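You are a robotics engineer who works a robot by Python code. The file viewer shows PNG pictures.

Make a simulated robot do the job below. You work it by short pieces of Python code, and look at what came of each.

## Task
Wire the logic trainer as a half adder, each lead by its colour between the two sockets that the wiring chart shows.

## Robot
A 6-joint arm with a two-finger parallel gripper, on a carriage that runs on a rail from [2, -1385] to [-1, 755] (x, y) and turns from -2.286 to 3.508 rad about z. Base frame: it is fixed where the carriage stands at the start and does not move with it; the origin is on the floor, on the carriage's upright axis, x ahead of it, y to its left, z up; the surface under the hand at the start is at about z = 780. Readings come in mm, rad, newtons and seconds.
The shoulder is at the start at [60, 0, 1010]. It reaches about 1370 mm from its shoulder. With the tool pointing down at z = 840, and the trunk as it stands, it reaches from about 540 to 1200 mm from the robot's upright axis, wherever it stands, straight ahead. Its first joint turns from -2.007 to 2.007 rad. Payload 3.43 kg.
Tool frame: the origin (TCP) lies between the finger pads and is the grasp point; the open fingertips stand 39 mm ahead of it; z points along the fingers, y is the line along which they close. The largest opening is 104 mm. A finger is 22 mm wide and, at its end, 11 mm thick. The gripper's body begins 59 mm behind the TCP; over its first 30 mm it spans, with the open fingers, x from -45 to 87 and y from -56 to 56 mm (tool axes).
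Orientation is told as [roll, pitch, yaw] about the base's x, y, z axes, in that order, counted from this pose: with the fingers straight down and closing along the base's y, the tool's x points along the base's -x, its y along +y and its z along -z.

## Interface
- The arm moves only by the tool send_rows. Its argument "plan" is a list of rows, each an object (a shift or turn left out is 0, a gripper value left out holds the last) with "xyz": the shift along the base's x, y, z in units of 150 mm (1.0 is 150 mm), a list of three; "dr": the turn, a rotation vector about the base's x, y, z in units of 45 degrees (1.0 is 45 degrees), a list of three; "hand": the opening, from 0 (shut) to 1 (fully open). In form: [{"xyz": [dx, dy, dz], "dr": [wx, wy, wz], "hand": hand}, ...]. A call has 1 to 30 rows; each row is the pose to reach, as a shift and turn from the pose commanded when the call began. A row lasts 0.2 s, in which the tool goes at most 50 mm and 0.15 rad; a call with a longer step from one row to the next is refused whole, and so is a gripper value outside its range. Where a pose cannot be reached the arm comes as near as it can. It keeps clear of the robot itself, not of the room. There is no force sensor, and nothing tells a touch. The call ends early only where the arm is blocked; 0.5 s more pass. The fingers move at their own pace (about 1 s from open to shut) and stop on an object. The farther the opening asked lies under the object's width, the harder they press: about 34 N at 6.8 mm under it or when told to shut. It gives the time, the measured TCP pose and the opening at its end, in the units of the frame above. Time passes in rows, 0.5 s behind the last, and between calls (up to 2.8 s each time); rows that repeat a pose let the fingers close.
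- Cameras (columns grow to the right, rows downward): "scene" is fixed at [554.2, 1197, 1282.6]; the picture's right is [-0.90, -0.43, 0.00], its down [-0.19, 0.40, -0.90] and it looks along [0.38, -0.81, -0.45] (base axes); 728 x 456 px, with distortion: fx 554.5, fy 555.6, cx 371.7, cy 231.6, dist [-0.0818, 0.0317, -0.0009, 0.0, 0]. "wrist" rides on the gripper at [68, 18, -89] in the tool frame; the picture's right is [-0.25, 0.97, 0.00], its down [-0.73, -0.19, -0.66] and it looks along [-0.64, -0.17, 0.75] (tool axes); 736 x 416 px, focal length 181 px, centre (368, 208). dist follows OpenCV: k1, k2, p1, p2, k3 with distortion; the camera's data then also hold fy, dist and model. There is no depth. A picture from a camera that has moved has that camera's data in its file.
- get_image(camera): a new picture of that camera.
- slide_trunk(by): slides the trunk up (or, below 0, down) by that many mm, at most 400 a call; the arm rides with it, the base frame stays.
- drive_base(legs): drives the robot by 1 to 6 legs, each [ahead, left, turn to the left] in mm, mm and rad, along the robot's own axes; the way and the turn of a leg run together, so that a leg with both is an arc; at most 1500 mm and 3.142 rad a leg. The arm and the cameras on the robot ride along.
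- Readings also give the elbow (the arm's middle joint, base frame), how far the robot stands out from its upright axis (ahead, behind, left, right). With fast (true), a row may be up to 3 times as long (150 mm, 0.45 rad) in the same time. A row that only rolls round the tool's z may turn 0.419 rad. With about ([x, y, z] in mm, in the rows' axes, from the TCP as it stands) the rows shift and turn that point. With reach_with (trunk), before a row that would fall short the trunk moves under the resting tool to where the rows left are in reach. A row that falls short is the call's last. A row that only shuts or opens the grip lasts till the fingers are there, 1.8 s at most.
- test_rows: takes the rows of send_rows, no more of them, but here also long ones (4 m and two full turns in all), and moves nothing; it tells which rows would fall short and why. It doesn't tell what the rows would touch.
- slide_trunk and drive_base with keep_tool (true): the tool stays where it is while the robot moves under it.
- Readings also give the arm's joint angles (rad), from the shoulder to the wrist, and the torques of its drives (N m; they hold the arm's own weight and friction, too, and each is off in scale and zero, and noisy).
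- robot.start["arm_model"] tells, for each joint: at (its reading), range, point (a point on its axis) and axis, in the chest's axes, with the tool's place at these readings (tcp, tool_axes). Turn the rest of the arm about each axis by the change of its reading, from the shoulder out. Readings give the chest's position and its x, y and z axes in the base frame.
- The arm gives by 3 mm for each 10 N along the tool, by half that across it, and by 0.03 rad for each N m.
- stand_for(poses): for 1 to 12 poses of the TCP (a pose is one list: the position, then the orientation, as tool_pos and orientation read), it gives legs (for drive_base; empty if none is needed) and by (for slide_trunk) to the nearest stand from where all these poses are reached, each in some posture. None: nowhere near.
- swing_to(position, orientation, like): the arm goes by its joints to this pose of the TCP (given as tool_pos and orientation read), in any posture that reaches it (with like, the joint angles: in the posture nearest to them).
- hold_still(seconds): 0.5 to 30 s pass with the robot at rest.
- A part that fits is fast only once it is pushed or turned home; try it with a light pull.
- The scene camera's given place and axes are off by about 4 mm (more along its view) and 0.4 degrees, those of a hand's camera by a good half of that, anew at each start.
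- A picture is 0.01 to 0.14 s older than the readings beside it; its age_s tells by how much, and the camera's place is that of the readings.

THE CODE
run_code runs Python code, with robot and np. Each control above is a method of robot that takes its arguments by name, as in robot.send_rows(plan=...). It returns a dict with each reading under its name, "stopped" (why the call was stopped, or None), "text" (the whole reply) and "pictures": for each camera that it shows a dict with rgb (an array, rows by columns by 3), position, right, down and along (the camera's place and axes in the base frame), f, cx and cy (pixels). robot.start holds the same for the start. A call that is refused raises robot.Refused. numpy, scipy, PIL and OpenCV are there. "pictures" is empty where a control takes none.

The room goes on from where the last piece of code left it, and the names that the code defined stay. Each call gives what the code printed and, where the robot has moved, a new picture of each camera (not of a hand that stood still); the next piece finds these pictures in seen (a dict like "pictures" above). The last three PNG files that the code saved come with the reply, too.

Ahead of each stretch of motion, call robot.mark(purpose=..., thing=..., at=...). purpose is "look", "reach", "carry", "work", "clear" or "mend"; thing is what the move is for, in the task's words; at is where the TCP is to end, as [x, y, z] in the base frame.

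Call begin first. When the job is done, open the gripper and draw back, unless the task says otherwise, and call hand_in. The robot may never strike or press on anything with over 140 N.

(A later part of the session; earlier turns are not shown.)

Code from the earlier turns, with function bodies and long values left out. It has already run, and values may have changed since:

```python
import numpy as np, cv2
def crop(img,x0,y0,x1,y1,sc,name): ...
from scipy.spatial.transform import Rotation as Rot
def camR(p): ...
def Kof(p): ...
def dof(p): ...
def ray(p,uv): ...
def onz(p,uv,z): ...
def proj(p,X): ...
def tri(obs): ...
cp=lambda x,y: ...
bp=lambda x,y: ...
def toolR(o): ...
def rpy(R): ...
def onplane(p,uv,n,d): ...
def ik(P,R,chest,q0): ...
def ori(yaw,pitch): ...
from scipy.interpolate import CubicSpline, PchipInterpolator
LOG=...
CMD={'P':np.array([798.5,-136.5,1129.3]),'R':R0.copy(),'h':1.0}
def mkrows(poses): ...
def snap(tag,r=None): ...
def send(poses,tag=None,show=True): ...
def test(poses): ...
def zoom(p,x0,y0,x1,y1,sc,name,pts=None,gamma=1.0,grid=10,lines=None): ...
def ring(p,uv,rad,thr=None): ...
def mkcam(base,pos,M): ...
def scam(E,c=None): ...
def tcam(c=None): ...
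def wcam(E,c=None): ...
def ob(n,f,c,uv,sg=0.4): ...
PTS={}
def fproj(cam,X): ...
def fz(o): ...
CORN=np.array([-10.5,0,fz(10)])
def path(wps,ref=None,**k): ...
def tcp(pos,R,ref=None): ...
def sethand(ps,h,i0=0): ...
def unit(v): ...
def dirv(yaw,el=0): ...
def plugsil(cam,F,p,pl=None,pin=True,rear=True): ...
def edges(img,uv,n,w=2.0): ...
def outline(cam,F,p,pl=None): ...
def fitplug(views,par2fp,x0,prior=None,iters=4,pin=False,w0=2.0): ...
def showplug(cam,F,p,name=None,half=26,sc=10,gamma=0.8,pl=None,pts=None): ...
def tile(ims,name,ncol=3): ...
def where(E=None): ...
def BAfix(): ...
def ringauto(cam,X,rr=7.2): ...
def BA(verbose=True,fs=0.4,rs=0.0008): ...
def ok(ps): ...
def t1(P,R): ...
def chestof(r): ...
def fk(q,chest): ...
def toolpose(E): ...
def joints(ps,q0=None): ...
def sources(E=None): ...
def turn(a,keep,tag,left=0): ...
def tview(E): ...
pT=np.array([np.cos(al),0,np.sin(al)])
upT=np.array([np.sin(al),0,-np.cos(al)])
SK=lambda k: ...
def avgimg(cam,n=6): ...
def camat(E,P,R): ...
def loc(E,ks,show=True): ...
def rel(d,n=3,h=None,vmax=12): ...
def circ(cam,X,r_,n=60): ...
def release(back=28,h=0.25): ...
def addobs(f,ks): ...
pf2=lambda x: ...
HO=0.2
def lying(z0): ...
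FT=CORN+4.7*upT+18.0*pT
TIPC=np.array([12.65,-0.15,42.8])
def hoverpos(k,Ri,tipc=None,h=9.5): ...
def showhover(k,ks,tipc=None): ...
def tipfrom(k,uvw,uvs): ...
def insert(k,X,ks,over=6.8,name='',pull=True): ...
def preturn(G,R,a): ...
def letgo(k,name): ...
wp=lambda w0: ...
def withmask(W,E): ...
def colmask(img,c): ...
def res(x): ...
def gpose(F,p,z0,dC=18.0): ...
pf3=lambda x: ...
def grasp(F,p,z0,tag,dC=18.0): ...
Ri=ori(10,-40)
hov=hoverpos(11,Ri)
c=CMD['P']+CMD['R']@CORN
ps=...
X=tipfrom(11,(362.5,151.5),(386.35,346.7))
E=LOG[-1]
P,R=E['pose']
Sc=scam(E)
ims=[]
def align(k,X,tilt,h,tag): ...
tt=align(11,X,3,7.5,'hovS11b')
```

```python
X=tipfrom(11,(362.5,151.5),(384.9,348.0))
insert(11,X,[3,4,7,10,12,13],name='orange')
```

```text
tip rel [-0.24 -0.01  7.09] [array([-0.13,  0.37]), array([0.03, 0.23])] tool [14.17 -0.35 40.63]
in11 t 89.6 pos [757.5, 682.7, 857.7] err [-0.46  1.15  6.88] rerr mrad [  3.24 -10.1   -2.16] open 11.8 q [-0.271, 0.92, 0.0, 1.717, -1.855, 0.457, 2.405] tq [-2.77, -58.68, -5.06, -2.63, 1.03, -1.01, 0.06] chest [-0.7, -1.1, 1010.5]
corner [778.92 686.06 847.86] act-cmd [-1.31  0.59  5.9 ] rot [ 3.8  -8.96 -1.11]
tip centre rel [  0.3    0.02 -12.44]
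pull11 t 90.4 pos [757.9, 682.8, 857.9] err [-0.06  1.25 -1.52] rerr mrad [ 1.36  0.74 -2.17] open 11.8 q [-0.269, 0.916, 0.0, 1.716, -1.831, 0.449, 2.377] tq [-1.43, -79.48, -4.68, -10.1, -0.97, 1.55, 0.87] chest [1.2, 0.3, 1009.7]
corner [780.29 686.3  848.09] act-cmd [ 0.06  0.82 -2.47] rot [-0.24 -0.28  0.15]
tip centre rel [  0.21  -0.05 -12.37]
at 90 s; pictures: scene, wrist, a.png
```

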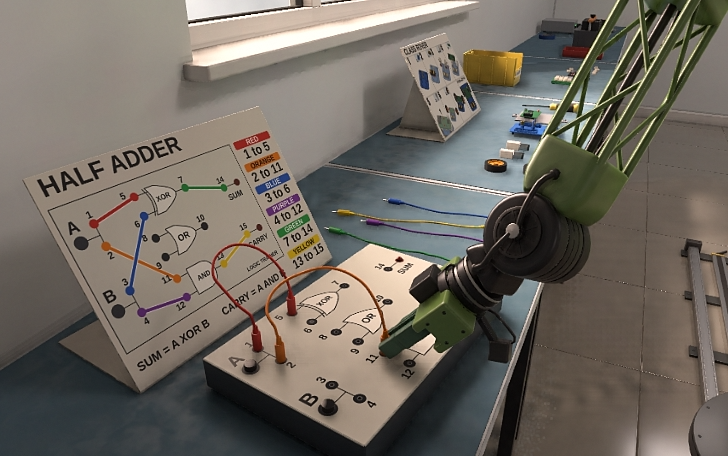

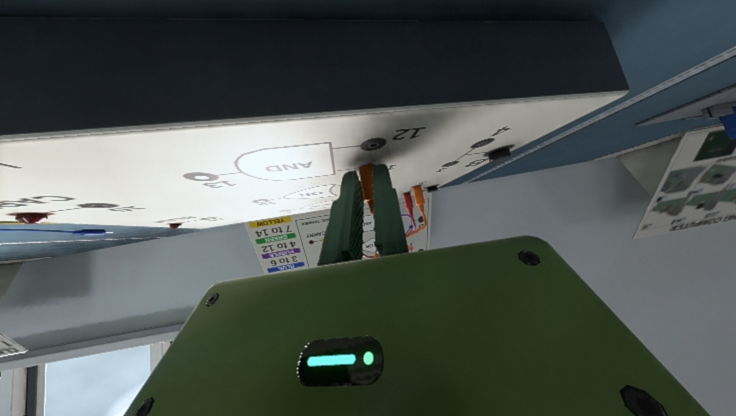

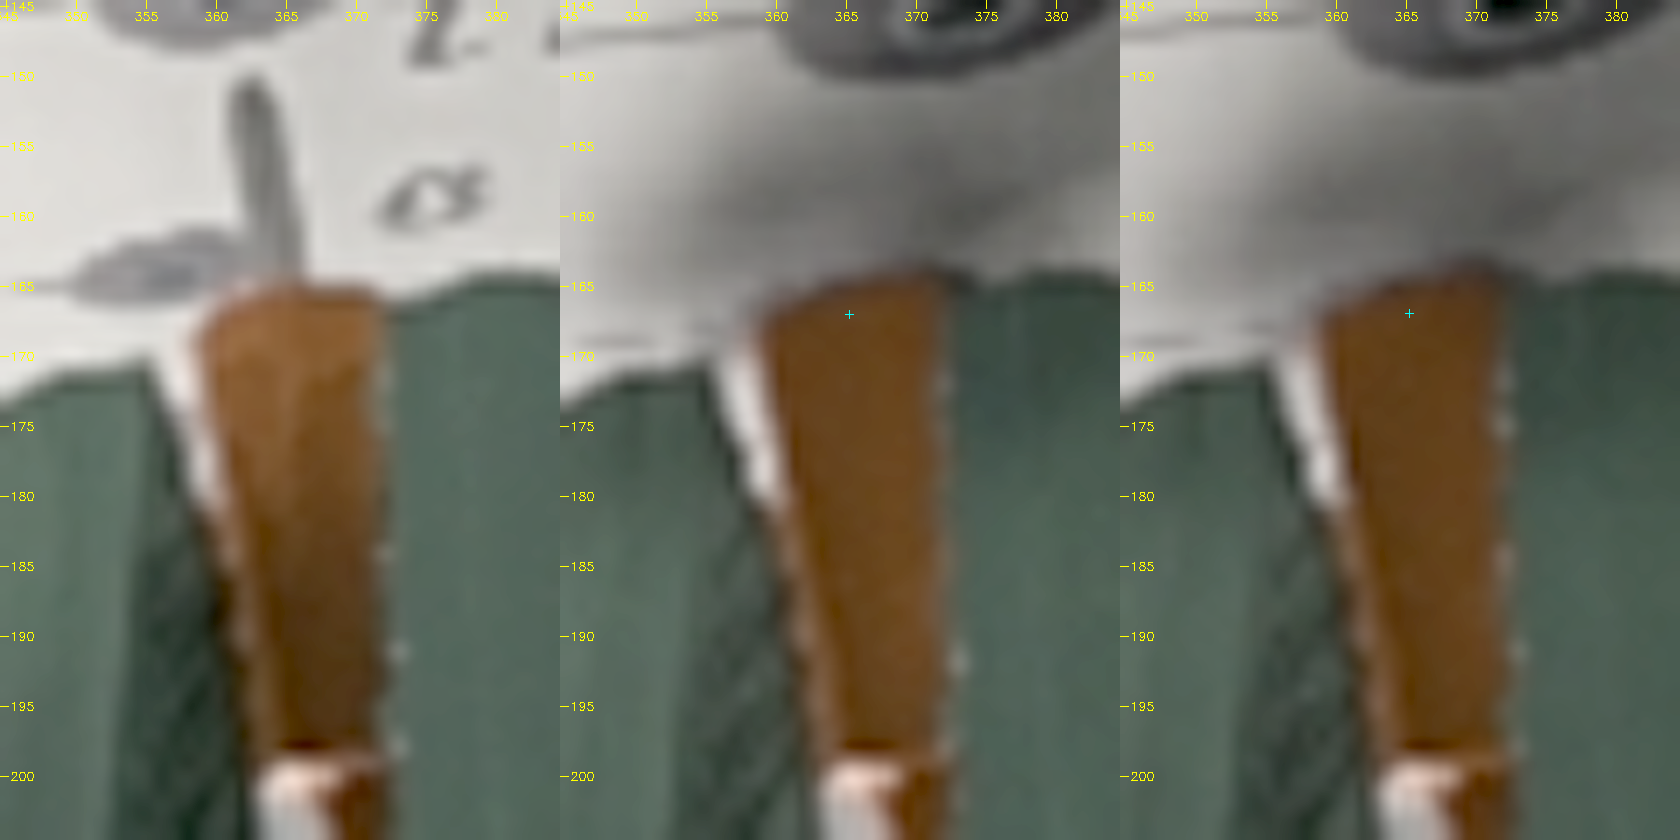

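```python
pb=dirv(np.radians(182.4));Fb=PTS['Pbn']+pb*12.7;Fb[2]=785.7;print(Fb)
tg,Rg=gpose(Fb,pb,780.2)
G,Rp=preturn(tg+[2,2,32],Rg,-0.15);print(G)
c=CMD['P']+CMD['R']@CORN
ps=sethand(path([(c-CMD['R'][:,2]*35,CMD['R'].copy(),HO),([735,600,905],ori(9,-22),HO),([705,400,895],ori(9,25),HO),(G,Rp,HO)],vmax=42),HO);joints(ps)
if ok(ps):
    letgo(11,'orange')
    robot.mark(purpose='reach',thing='blue lead, first plug',at=tcp(tg,Rg))
    send(ps,None)
    r=turn(-0.15,False,'hovB1');E=LOG[-1];W=withmask(wcam(E),E)
    pf=lying(780.2);x,er=fitplug([W],pf,[Fb[0],Fb[1],np.radians(182.4),0],prior=lambda x:[x[3]/0.002,(x[2]-np.radians(182.4))/0.015],w0=2.5);F,p,_=pf(x);print(F,np.degrees(x[2:]),er)
    showplug(W,F,p,'a.png',half=35,sc=10)
```

```text
[664.86 123.31 785.7 ]
[658.34 226.85 813.1 ]
n 20 max step [0.05 0.04 0.03 0.47 0.13 0.48] q6 0.33 1.28 q1 -0.287 0.284 end [0.28 0.94 1.79 0.07 1.28 0.04]
None t 95.8 pos [667.1, 231.5, 833.8] err [-1.08  2.74 -1.42] rerr mrad [-1.33  0.09 -4.36] open 20.4 q [0.283, 0.946, 0.0, 1.789, 0.079, 1.279, 0.042] tq [-0.74, -72.04, -3.11, -7.14, 0.39, 1.61, 0.25] chest [1.0, 0.2, 1010.0]
t: 97.0
tool_pos: [694.6, 129.2, 835.2]
orientation: [-0.003, 0.871, 0.038]
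opening: 20.4
joint angles: [0.283, 0.946, 0.0, 1.789, 0.077, 1.279, 0.042]
joint torques: [-0.61, -71.79, -3.53, -5.12, 0.31, 1.48, 0.34]
elbow: [638.6, 103.9, 1378.3]
trunk travel left (down, up): [-625.0, 365.0]
robot x, y, heading: [1.4, 0.2, 0.421]
stands out: [909.0, 780.0, 955.0, 1530.0]
chest position: [1.1, 0.3, 1010.0]
chest axes: [[0.9128, 0.4085, 0.0], [-0.4085, 0.9128, 0.0], [0.0, 0.0, 1.0]]
corner [685.02 128.14 812.09] act-cmd [0. 0. 0.] rot [0. 0. 0.]
cam [ 0.42 -0.69  0.45] fk [ 0.18  0.78 -0.14] read [-0.42  0.63  0.99] cmd [0. 0. 0.]
[665.39 123.47 785.7 ] [182.5   -0.01] 0.30266250772665404
at 97 s; pictures: scene, wrist, a.png
```

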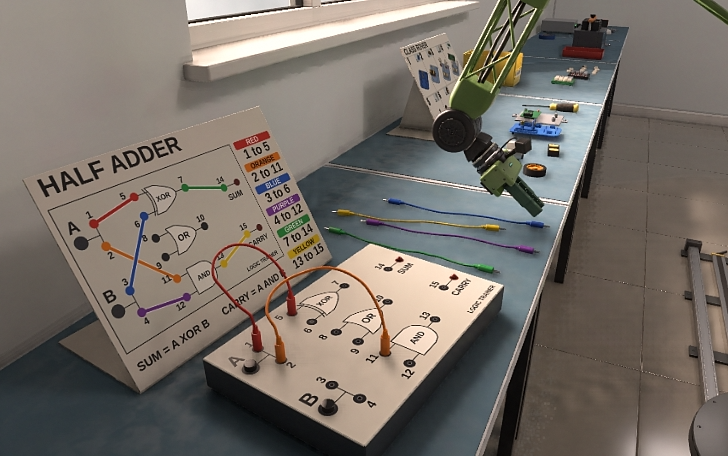

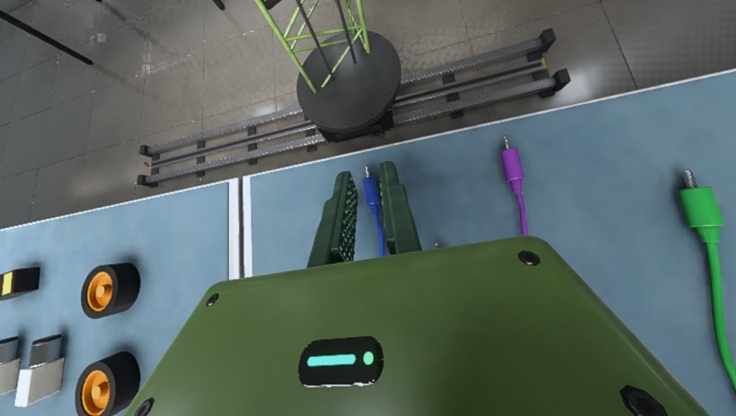

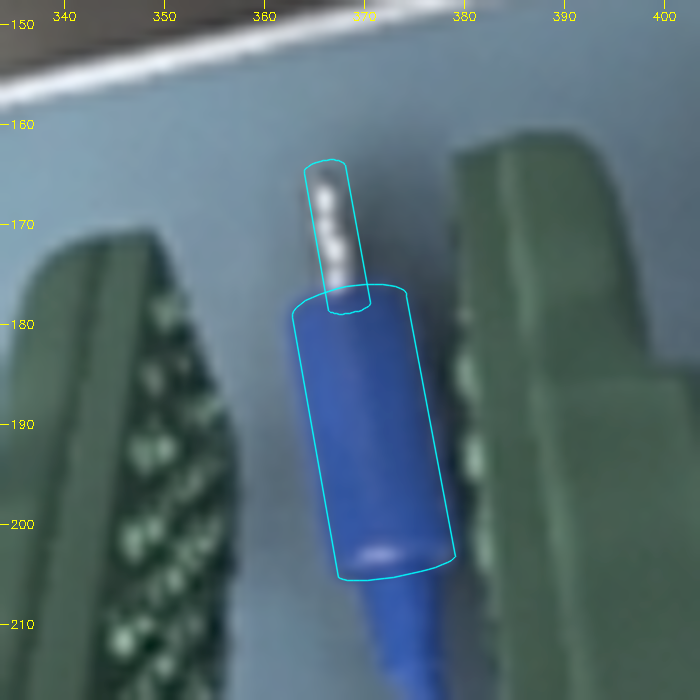

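```python
r=grasp(F,p,780.2,'gripB1');E=LOG[-1]
im0=showplug(tview(E),FT,pT,'a.png',half=28,sc=11)
Ri6=ori(78,-40);hov=hoverpos(6,Ri6)
if 10<r['opening']<13.5:
    c=CMD['P']+CMD['R']@CORN
    robot.mark(purpose='carry',thing='blue lead, first plug to socket 6',at=tcp(hov-[0,0,22],Ri6))
    ps=path([(c+[5,0,45],CMD['R'].copy(),0),([745,128,1000],ori(3,32),0),([765,160,1125],ori(12,16),0),([745,310,1145],ori(48,12),0),([718,468,1140],ori(78,10),0)],vmax=38,ramp=0.25)
    joints(ps)
    if ok(ps):
        send(ps,None)
        r=turn(0.15,True,'hangB');E=LOG[-1]
        zoom(E['scene'],400,0,640,330,3.5,'b.png',grid=20)
```

```text
gripB1 t 98.6 pos [692.2, 124.7, 803.2] err [-1.18  0.01 -0.02] rerr mrad [-0.66  0.4  -4.91] open 11.8 q [0.288, 0.983, 0.0, 1.789, 0.075, 1.243, 0.037] tq [-2.22, -74.44, -2.21, -6.41, 0.25, 1.54, 0.38] chest [1.1, 0.2, 1010.0]
corner [682.67 123.53 781.39] act-cmd [-0.7  -0.73  0.29] rot [-1.15  0.94 -4.23]
target [683.37 124.26 781.1 ] off [0. 0. 0.]
n 25 max step [0.05 0.05 0.02 0.02 0.03 0.08] q6 1.16 1.34 q1 -0.196 0.289 end [-0.2   0.55  1.56 -0.13  1.16 -0.69]
None t 104.0 pos [715.7, 462.0, 1164.6] err [-0.94  0.4   1.22] rerr mrad [ 0.27 -6.1   0.68] open 11.8 q [-0.197, 0.552, 0.0, 1.564, -0.133, 1.155, -0.682] tq [0.39, -59.96, -3.71, -12.61, 0.42, 0.49, 0.28] chest [1.1, 0.1, 1010.0]
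t: 106.0
tool_pos: [716.2, 461.3, 1163.9]
orientation: [0.002, 0.176, 1.361]
opening: 11.8
joint angles: [-0.035, 0.553, 0.0, 1.562, -0.131, 1.161, -0.696]
joint torques: [-1.35, -60.61, -4.63, -12.94, 0.11, 0.78, 0.31]
elbow: [382.7, 261.9, 1572.4]
trunk travel left (down, up): [-625.0, 365.0]
robot x, y, heading: [-1.0, 2.0, 0.573]
stands out: [938.0, 983.0, 903.0, 1434.0]
chest position: [1.1, 0.1, 1010.0]
chest axes: [[0.8419, 0.5396, 0.0], [-0.5396, 0.8419, 0.0], [0.0, 0.0, 1.0]]
corner [ 718.34  467.51 1139.82] act-cmd [0. 0. 0.] rot [0. 0. 0.]
cam [ 0.47 -0.1   0.51] fk [ 0.35  0.42 -0.05] read [-0.83  0.16  0.68] cmd [0. 0. 0.]
at 106 s; pictures: scene, wrist, a.png, b.png
```

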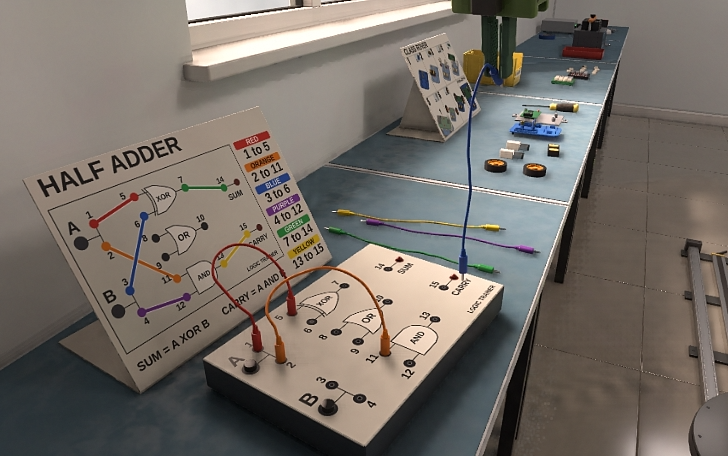

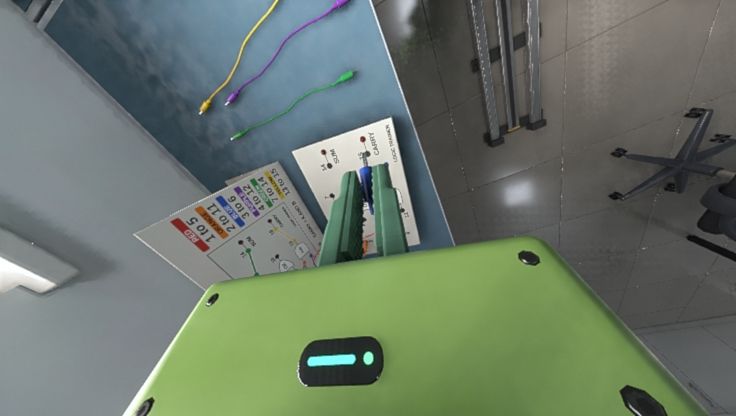

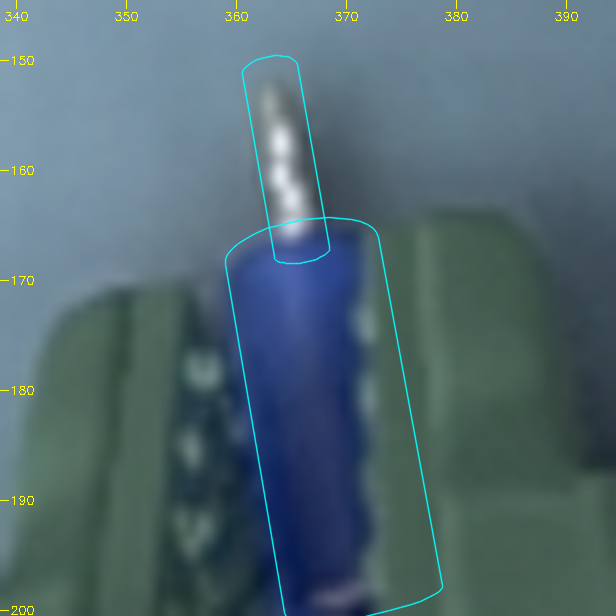

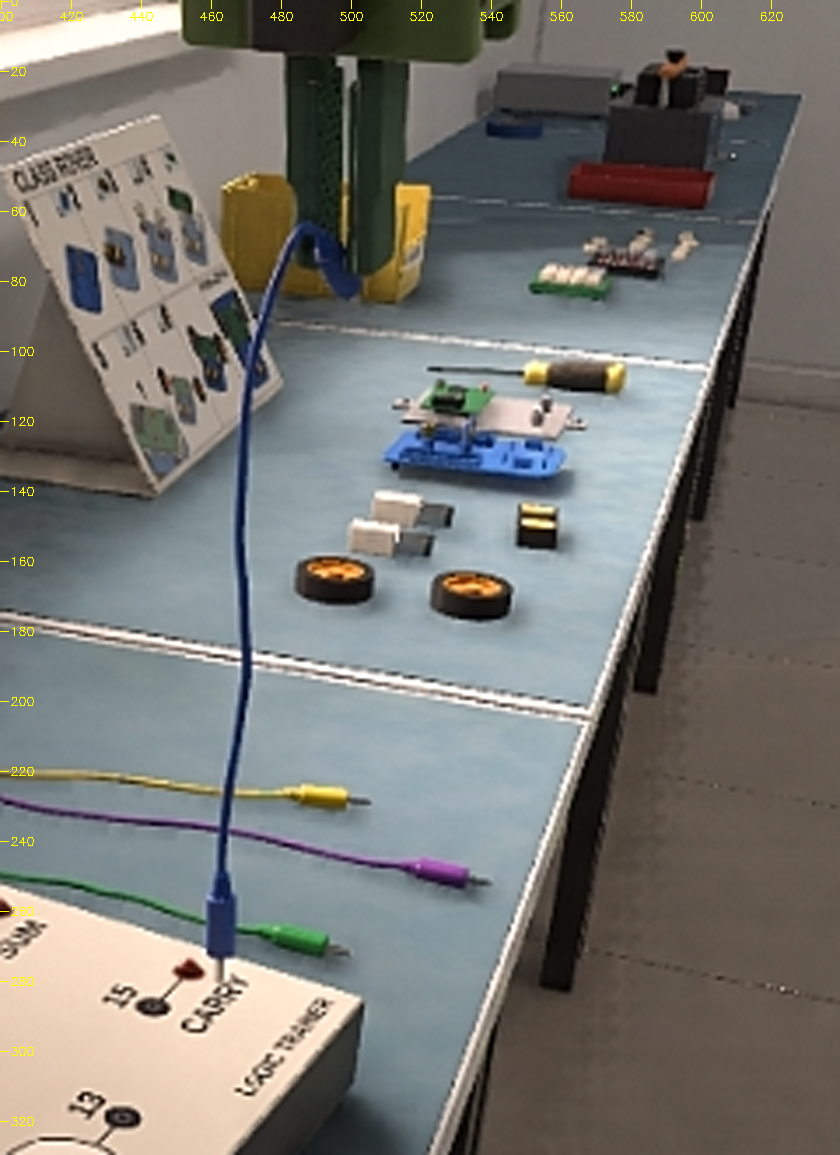

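```python
E=LOG[-1];P,R=toolpose(E);n=R[:,1];print('tip',onplane(scam(E),(462.3,280),n,n@P))
TB=TIPC-1.0*pT-0.2*upT
hov=hoverpos(6,Ri6,TB)
ps=path([([738,492,1100],ori(78,8),0),([808,565,1030],ori(78,-8),0),([872,636,935],ori(78,-30),0),(hov+[-4,-7,16],ori(78,-39),0),(hov,Ri6,0)],vmax=30)
joints(ps)
if ok(ps):
    r=send(ps,'hovS6');where();showhover(6,[3,4,6,7,8,9,10,12],TB)
```

```text
tip [727.09 511.01 853.71]
n 18 max step [0.01 0.04 0.02 0.2  0.07 0.19] q6 0.53 1.16 q1 -0.039 0.035 end [ 0.03  0.98  1.43  1.19  0.53 -1.83]
hovS6 t 111.1 pos [888.6, 648.7, 879.4] err [-1.11  0.03 -0.13] rerr mrad [-6.48 -0.98 -0.28] open 11.8 q [0.033, 0.983, 0.0, 1.424, 1.18, 0.531, -1.819] tq [-2.23, -81.17, -2.96, -11.53, 0.61, 0.84, 0.45] chest [1.2, 0.2, 1010.0]
corner [894.11 670.41 869.25] act-cmd [-0.2   0.1  -0.25] rot [-4.5  -1.9   0.66]
  S 3 [466.82 153.88] [ 0.56 -0.29] 0.06 7.14 True
  S 4 [506.46 144.14] [ 0.64 -0.27] 0.06 7.13 True
  S 6 [362.34 142.68] [ 0.86 -0.44] 0.05 7.25 True
  S 8 [415.4  127.22] [ 0.92 -0.29] 0.06 7.33 True
  S 9 [466.96 112.19] [ 1.03 -0.33] 0.06 7.38 True
  S 12 [603.93  72.27] [ 1.4 -0.2] 0.12 7.51 True
  loc corr [ 0.27 -0.45  0.19] [ 0.66 -0.14  0.08] cost 1.6
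nominal tip rel [ 0.54 -0.16  9.35] px w [363.46 153.69] px s [310.79 315.54] axis [ 0. -0. -1.]
at 111 s; pictures: scene, wrist, a.png, b.png
```

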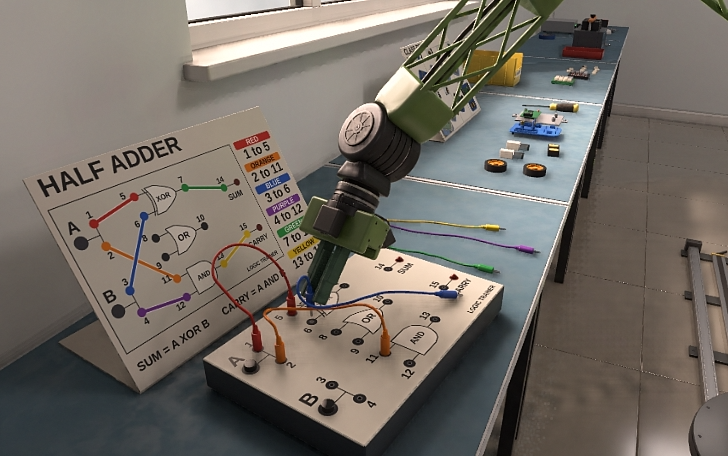

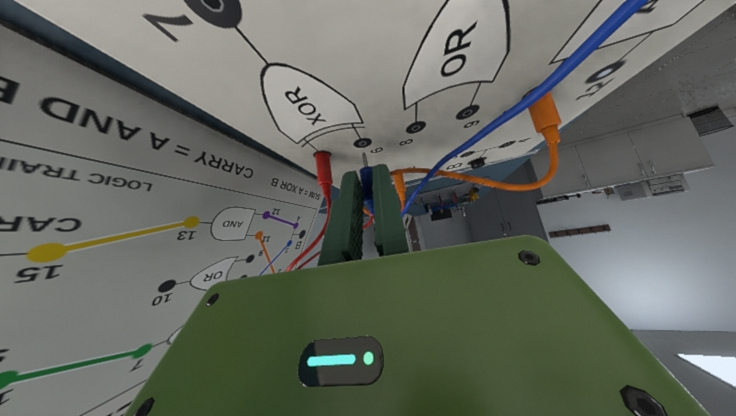

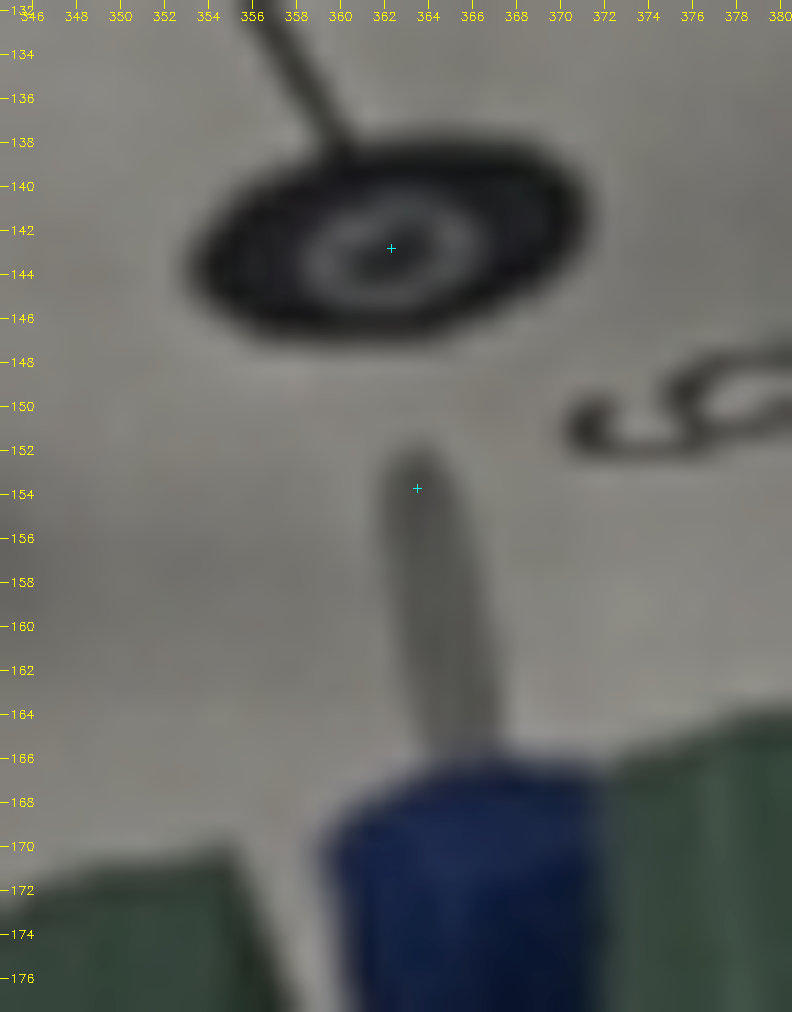

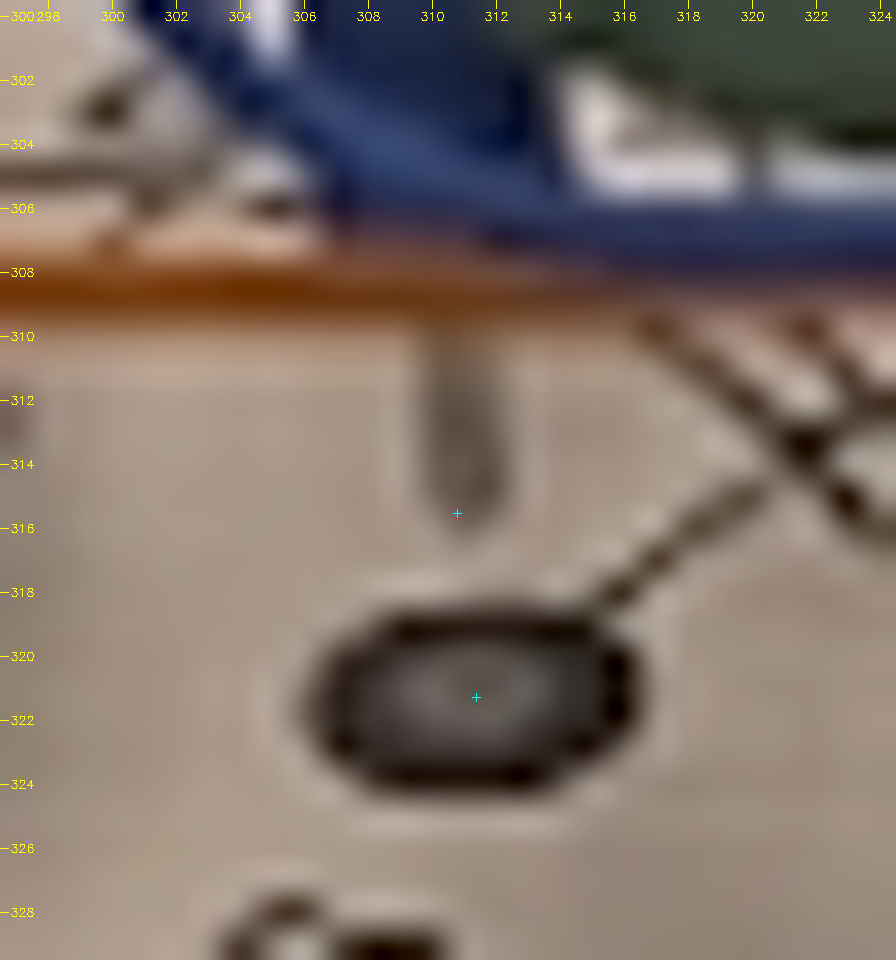

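```python
X=tipfrom(6,(363.45,153.4),(311.05,315.1))
X=0.6*X+0.4*(LOG[-1]['pose'][0]+LOG[-1]['pose'][1]@TB);print(X-SK(6))
insert(6,X,[3,4,7,8,9,10,12],name='blue')
E=LOG[-1];zoom(E['scene'],200,225,480,425,5,'b.png',grid=20);zoom(E['wrist'],380,0,736,240,4,'c.png',grid=20)
```

```text
tip rel [ 0.36 -0.98  9.67] [array([-0.15,  0.2 ]), array([0.1 , 0.09])] tool [12.3  -0.14 41.38]
[ 0.43 -0.65  9.54]
in6 t 112.8 pos [889.0, 650.9, 857.0] err [-0.28  1.57  6.41] rerr mrad [ 7.23 -3.86  1.71] open 11.8 q [0.033, 1.007, 0.0, 1.428, 1.246, 0.524, -1.89] tq [2.1, -64.71, -3.89, -4.52, -0.28, -0.08, 0.26] chest [-1.5, -0.8, 1011.0]
corner [892.98 670.97 847.69] act-cmd [-0.89  0.01  7.12] rot [ 6.27 -4.16  1.27]
tip centre rel [  0.05  -0.33 -12.59]
pull6 t 113.7 pos [889.1, 651.0, 857.2] err [-0.18  1.67 -1.99] rerr mrad [-3.38 -0.85 -0.64] open 11.7 q [0.033, 1.005, 0.0, 1.426, 1.223, 0.524, -1.869] tq [-0.32, -82.59, -2.83, -13.87, 0.74, 0.88, 0.54] chest [-0.6, 0.5, 1009.3]
corner [892.61 670.83 846.94] act-cmd [-1.27 -0.13 -2.22] rot [-1.93 -1.24  1.03]
tip centre rel [ -0.1   -0.07 -12.68]
at 114 s; pictures: scene, wrist, a.png, b.png, c.png
```

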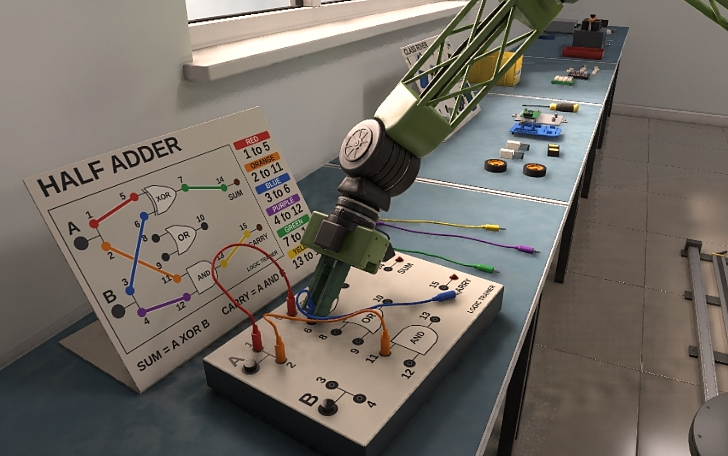

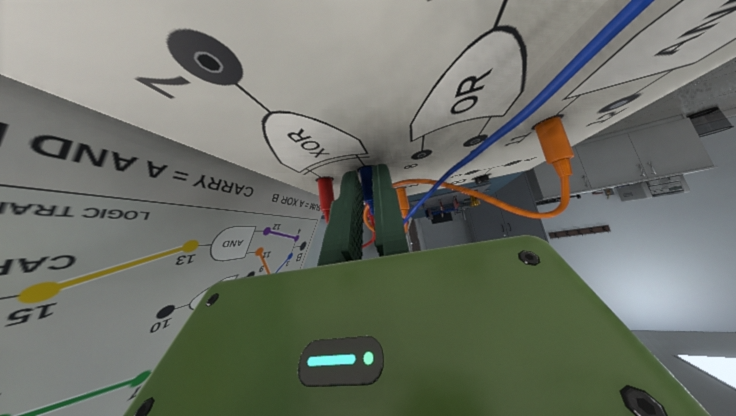

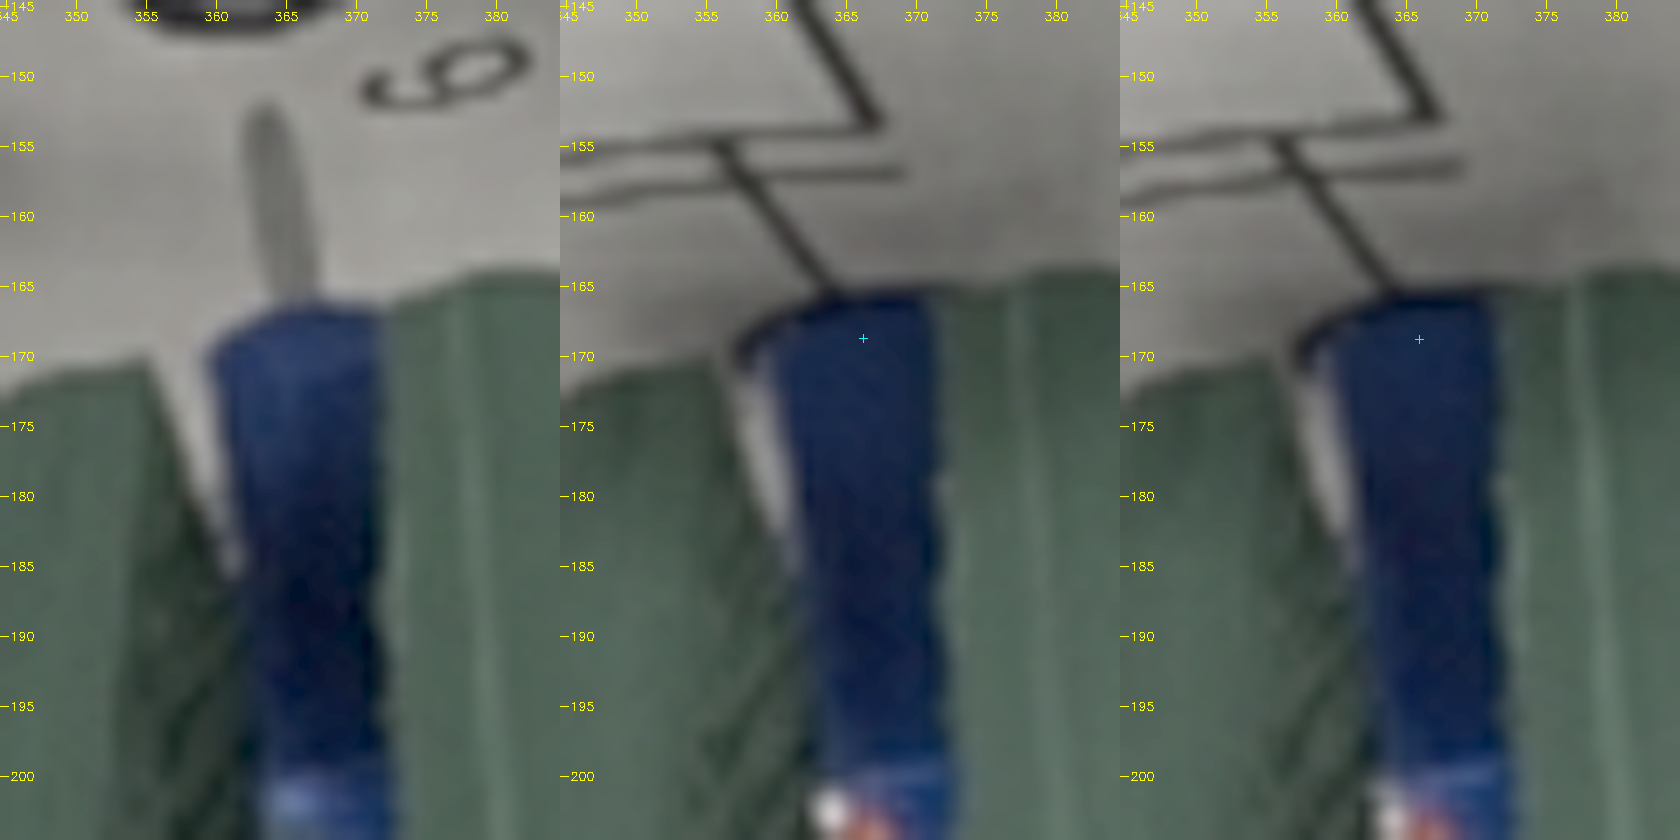

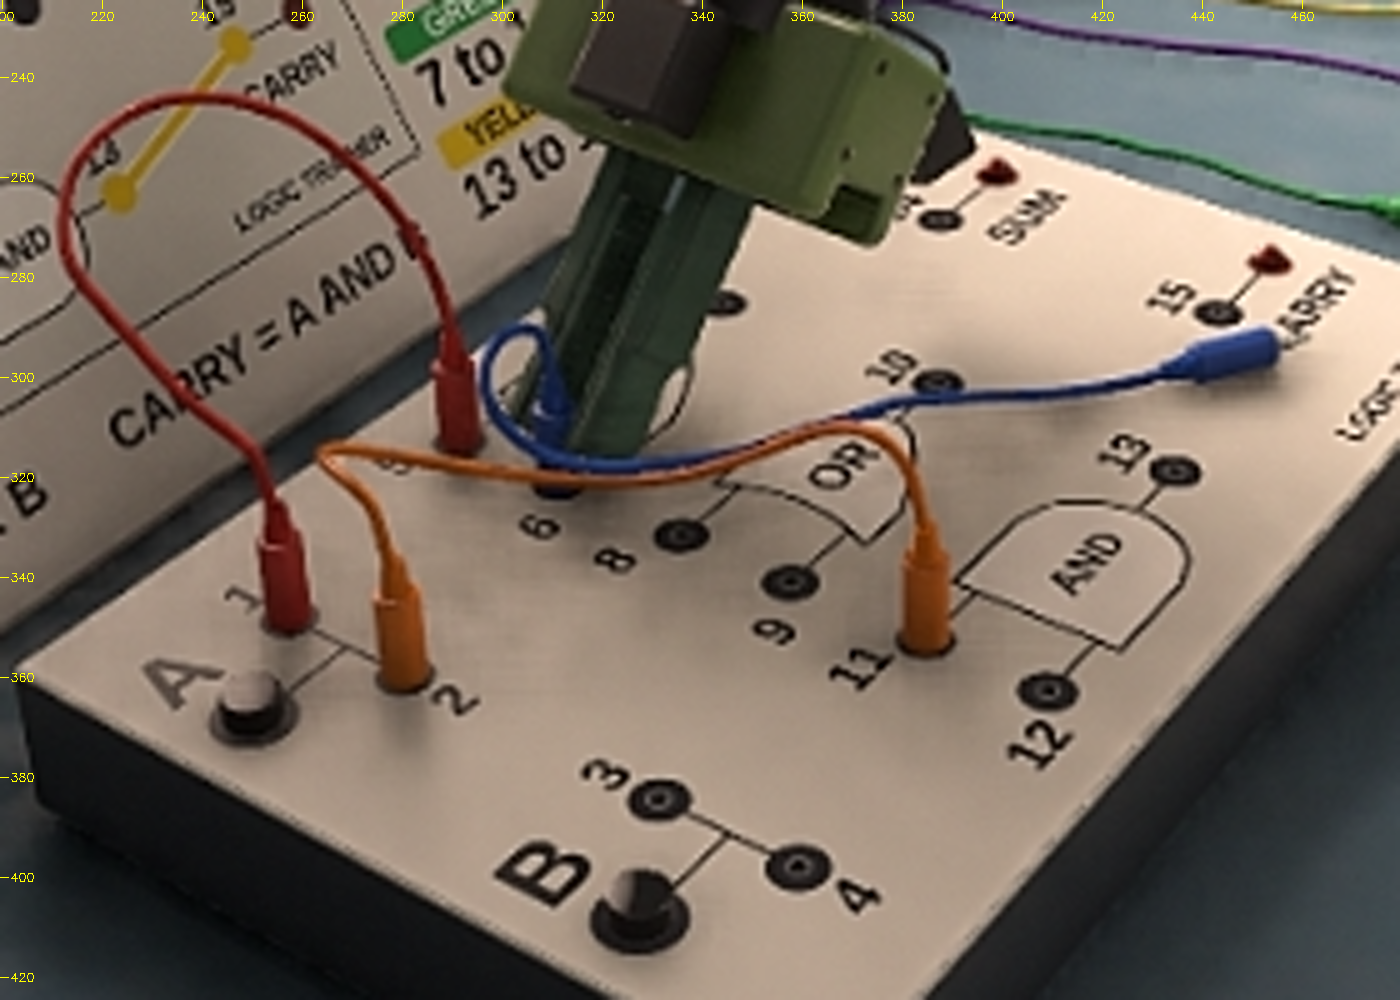

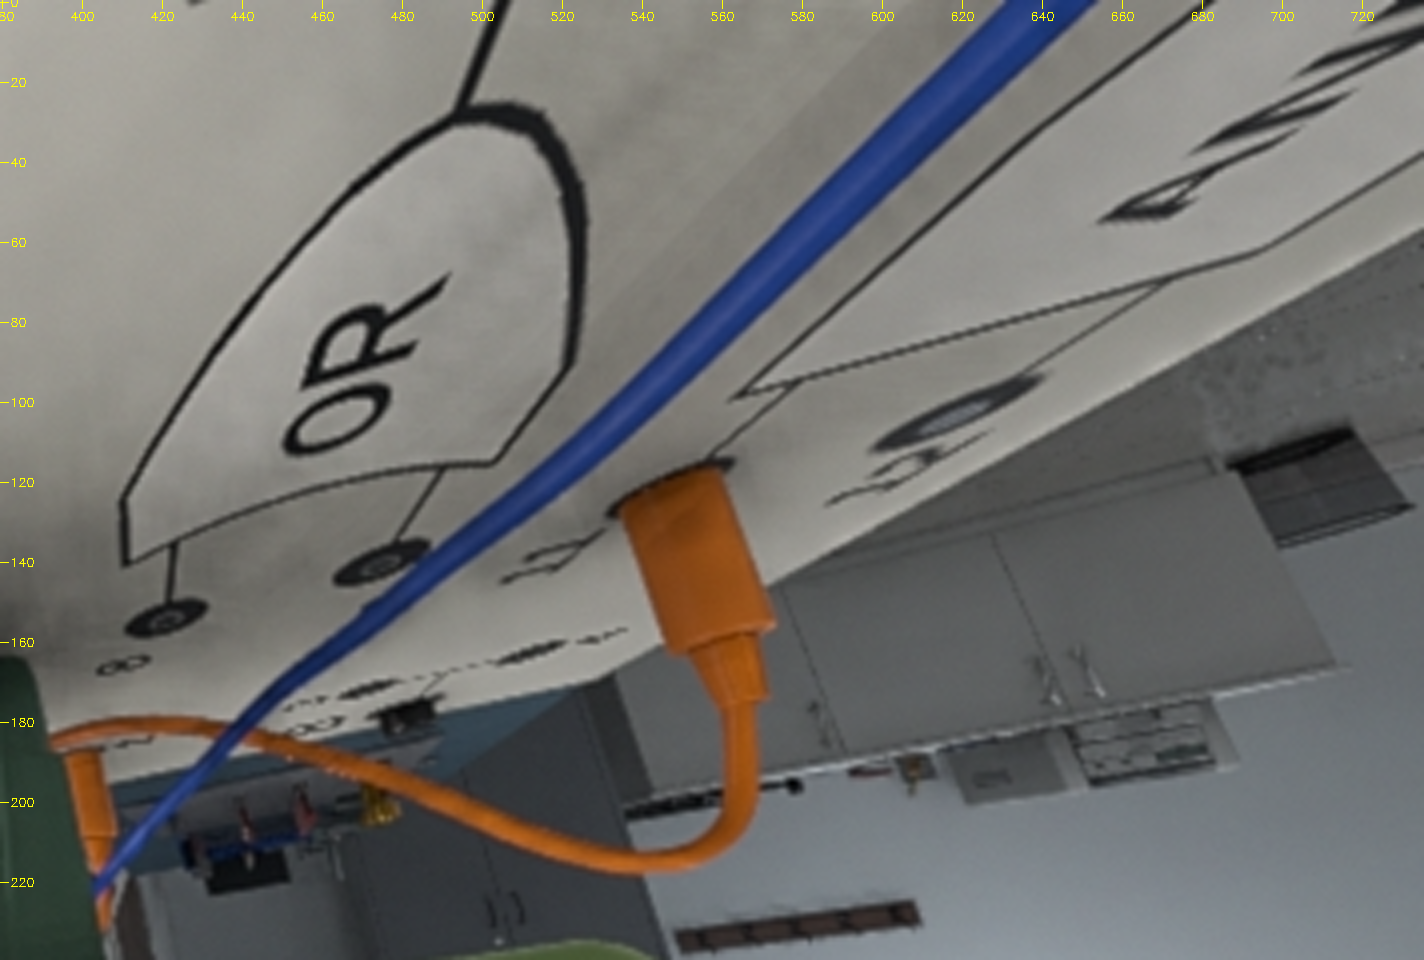

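```python
E=LOG[-1];W=camat(E,*E['pose']);Sc=scam(E)
def dens(pts,n=300):
    pts=np.array(pts,float);d=np.r_[0,np.cumsum(np.linalg.norm(np.diff(pts,axis=0),axis=1))];return CubicSpline(d,pts)(np.linspace(0,d[-1],n))
def curve3(c1,p1,c2,p2):
    D2=np.array([ray(c2,q) for q in dens(p2)]);o2=c2['position'];o1=c1['position']
    for q in p1:
        d1=ray(c1,q);n=np.cross(d1,D2);dist=((o2-o1)@n.T)/np.linalg.norm(n,axis=1);idx=np.where(np.sign(dist[1:])!=np.sign(dist[:-1]))[0]
        print(q,[np.round(tri([(c1,np.array(q,float)),(c2,dens(p2)[i])])[0]) for i in idx])
so=[(300,320),(315,321.3),(330,320.7),(345,317.5),(360,311.7),(370,310),(379,314),(384,325)]
wo=[(392,185),(405,181),(420,180),(440,183),(470,193),(500,205),(530,214),(550,214),(562,204),(565,180)]
curve3(Sc,so,W,wo)
sb=[(298,305),(305,314),(315,317),(330,317.5),(345,315.5),(370,307.5),(385,304.5),(410,303)]
wb=[(403,222),(420,203),(437,184),(460,164),(490,139),(520,116),(560,78),(600,40),(640,0)]
print('blue');curve3(Sc,sb,W,wb)
a=onz(Sc,(453.5,293.7),835.5);b=onz(Sc,(440,297),840);y0=np.arctan2(*(a-b)[[1,0]])
pf=lying(830.1);x,er=fitplug([Sc],pf,[a[0],a[1],y0,-0.15],prior=lambda x:[(x[3]+0.15)/0.15]);F,p,_=pf(x);print(F,np.degrees(x[2:]),er)
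tile([showplug(Sc,F,p,None,half=22,sc=16),zoom(Sc,428,272,472,316,16,None,gamma=0.8)],'a.png')
```

```text
(300, 320) []
(315, 321.3) [array([879., 681., 844.])]
(330, 320.7) [array([859., 674., 847.])]
(345, 317.5) [array([837., 674., 859.])]
(360, 311.7) [array([814., 677., 876.])]
(370, 310) [array([798., 680., 886.])]
(379, 314) [array([785., 682., 885.])]
(384, 325) [array([777., 685., 872.]), array([778., 681., 869.])]
blue
(298, 305) []
(305, 314) [array([878., 705., 871.])]
(315, 317) [array([868., 698., 865.])]
(330, 317.5) [array([855., 682., 859.])]
(345, 315.5) [array([842., 664., 854.])]
(370, 307.5) [array([822., 629., 851.])]
(385, 304.5) [array([808., 609., 847.])]
(410, 303) []
[734.72 524.82 835.6 ] [-133.21   -0.  ] 0.23068792121143739
at 114 s; pictures: a.png
```

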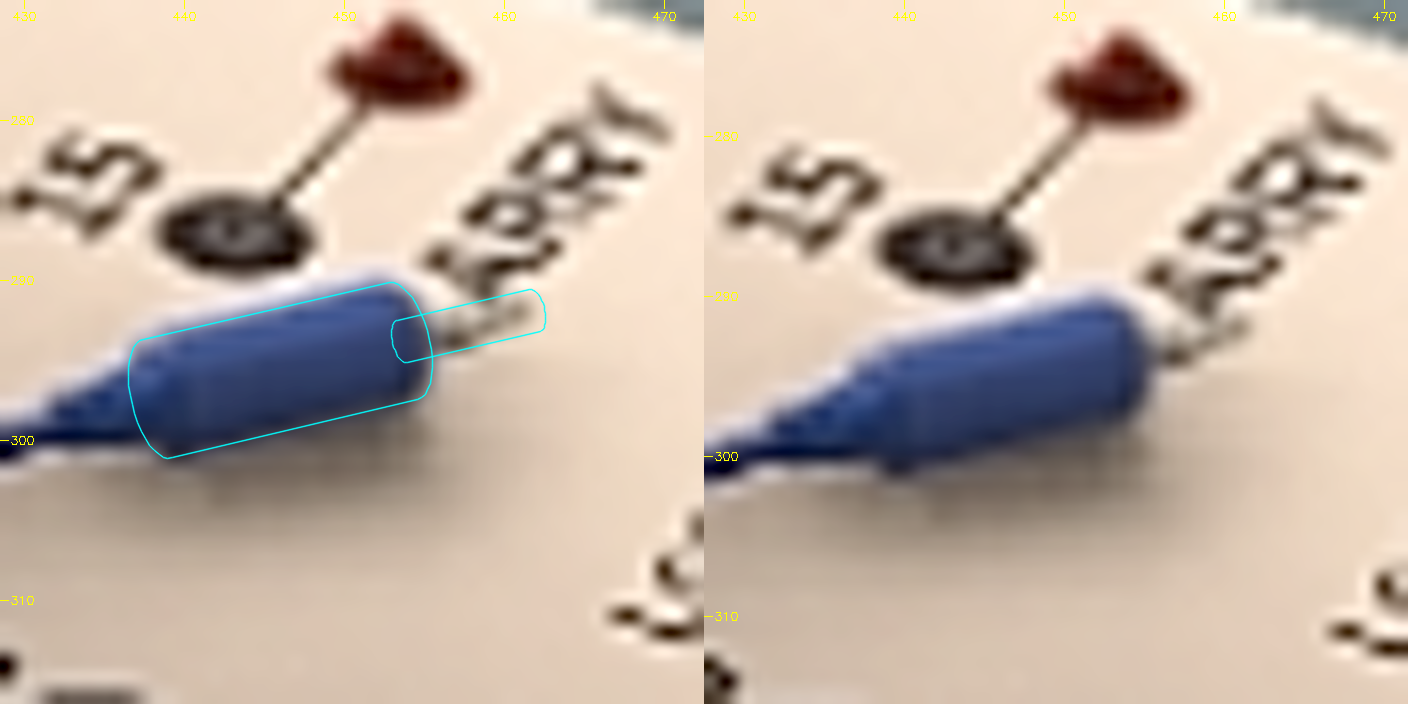

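```python
tg,Rg=gpose(F,p,830.1);print(tg)
c=CMD['P']+CMD['R']@CORN
ps=sethand(path([(c-CMD['R'][:,2]*38,CMD['R'].copy(),HO),([840,605,915],ori(70,-15),HO),([775,555,900],ori(52,32),HO),(tg+[2,1,24],Rg,HO)],vmax=38),HO);joints(ps)
if ok(ps):
    letgo(6,'blue')
    robot.mark(purpose='reach',thing='blue lead, second plug',at=tcp(tg,Rg))
    send(ps,'hovB2');where();E=LOG[-1];P,R=loc(E,[3,4,12,13,14,15])
    W=withmask(camat(E,P,R),E);Sc=scam(E)
    x2,er=fitplug([W],pf,x,prior=lambda y:[(y[3]+0.02)/0.02],w0=2.5);F,p,_=pf(x2);print(F,np.degrees(x2[2:]),er)
    tile([showplug(W,F,p,half=35,sc=10),showplug(Sc,F,p,half=25,sc=14)],'b.png')
```

```text
[747.04 537.94 831.  ]
n 19 max step [0.02 0.04 0.05 0.29 0.14 0.31] q6 0.5 1.77 q1 -0.089 0.052 end [-0.09  1.13  1.1  -0.12  1.77 -0.13]
hovB2 t 118.5 pos [755.1, 545.9, 878.9] err [-0.8  -0.34  1.78] rerr mrad [ 0.63  1.17 -3.11] open 20.5 q [-0.089, 1.129, 0.0, 1.105, -0.119, 1.772, -0.126] tq [-1.67, -84.78, -4.46, -10.55, 0.21, 1.58, 0.18] chest [-0.8, 0.4, 1009.6]
corner [748.18 539.3  855.26] act-cmd [-0.86  0.37  0.26] rot [ 1.39  1.45 -2.3 ]
  S 13 [427.24 222.93] [ 1.13 -0.55] 0.05 7.34 True
  S 14 [273.58 256.74] [ 1.84 -0.57] 0.05 7.36 True
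  S 15 [344.28 182.09] [ 1.91 -2.83] 0.92 10.95 False
  loc corr [-0.18 -0.28 -0.18] [ 1.01 -0.56  0.99] cost 3.2
[735.19 524.94 835.6 ] [-131.66   -0.97] 0.12434487175055799
at 118 s; pictures: scene, wrist, b.png
```

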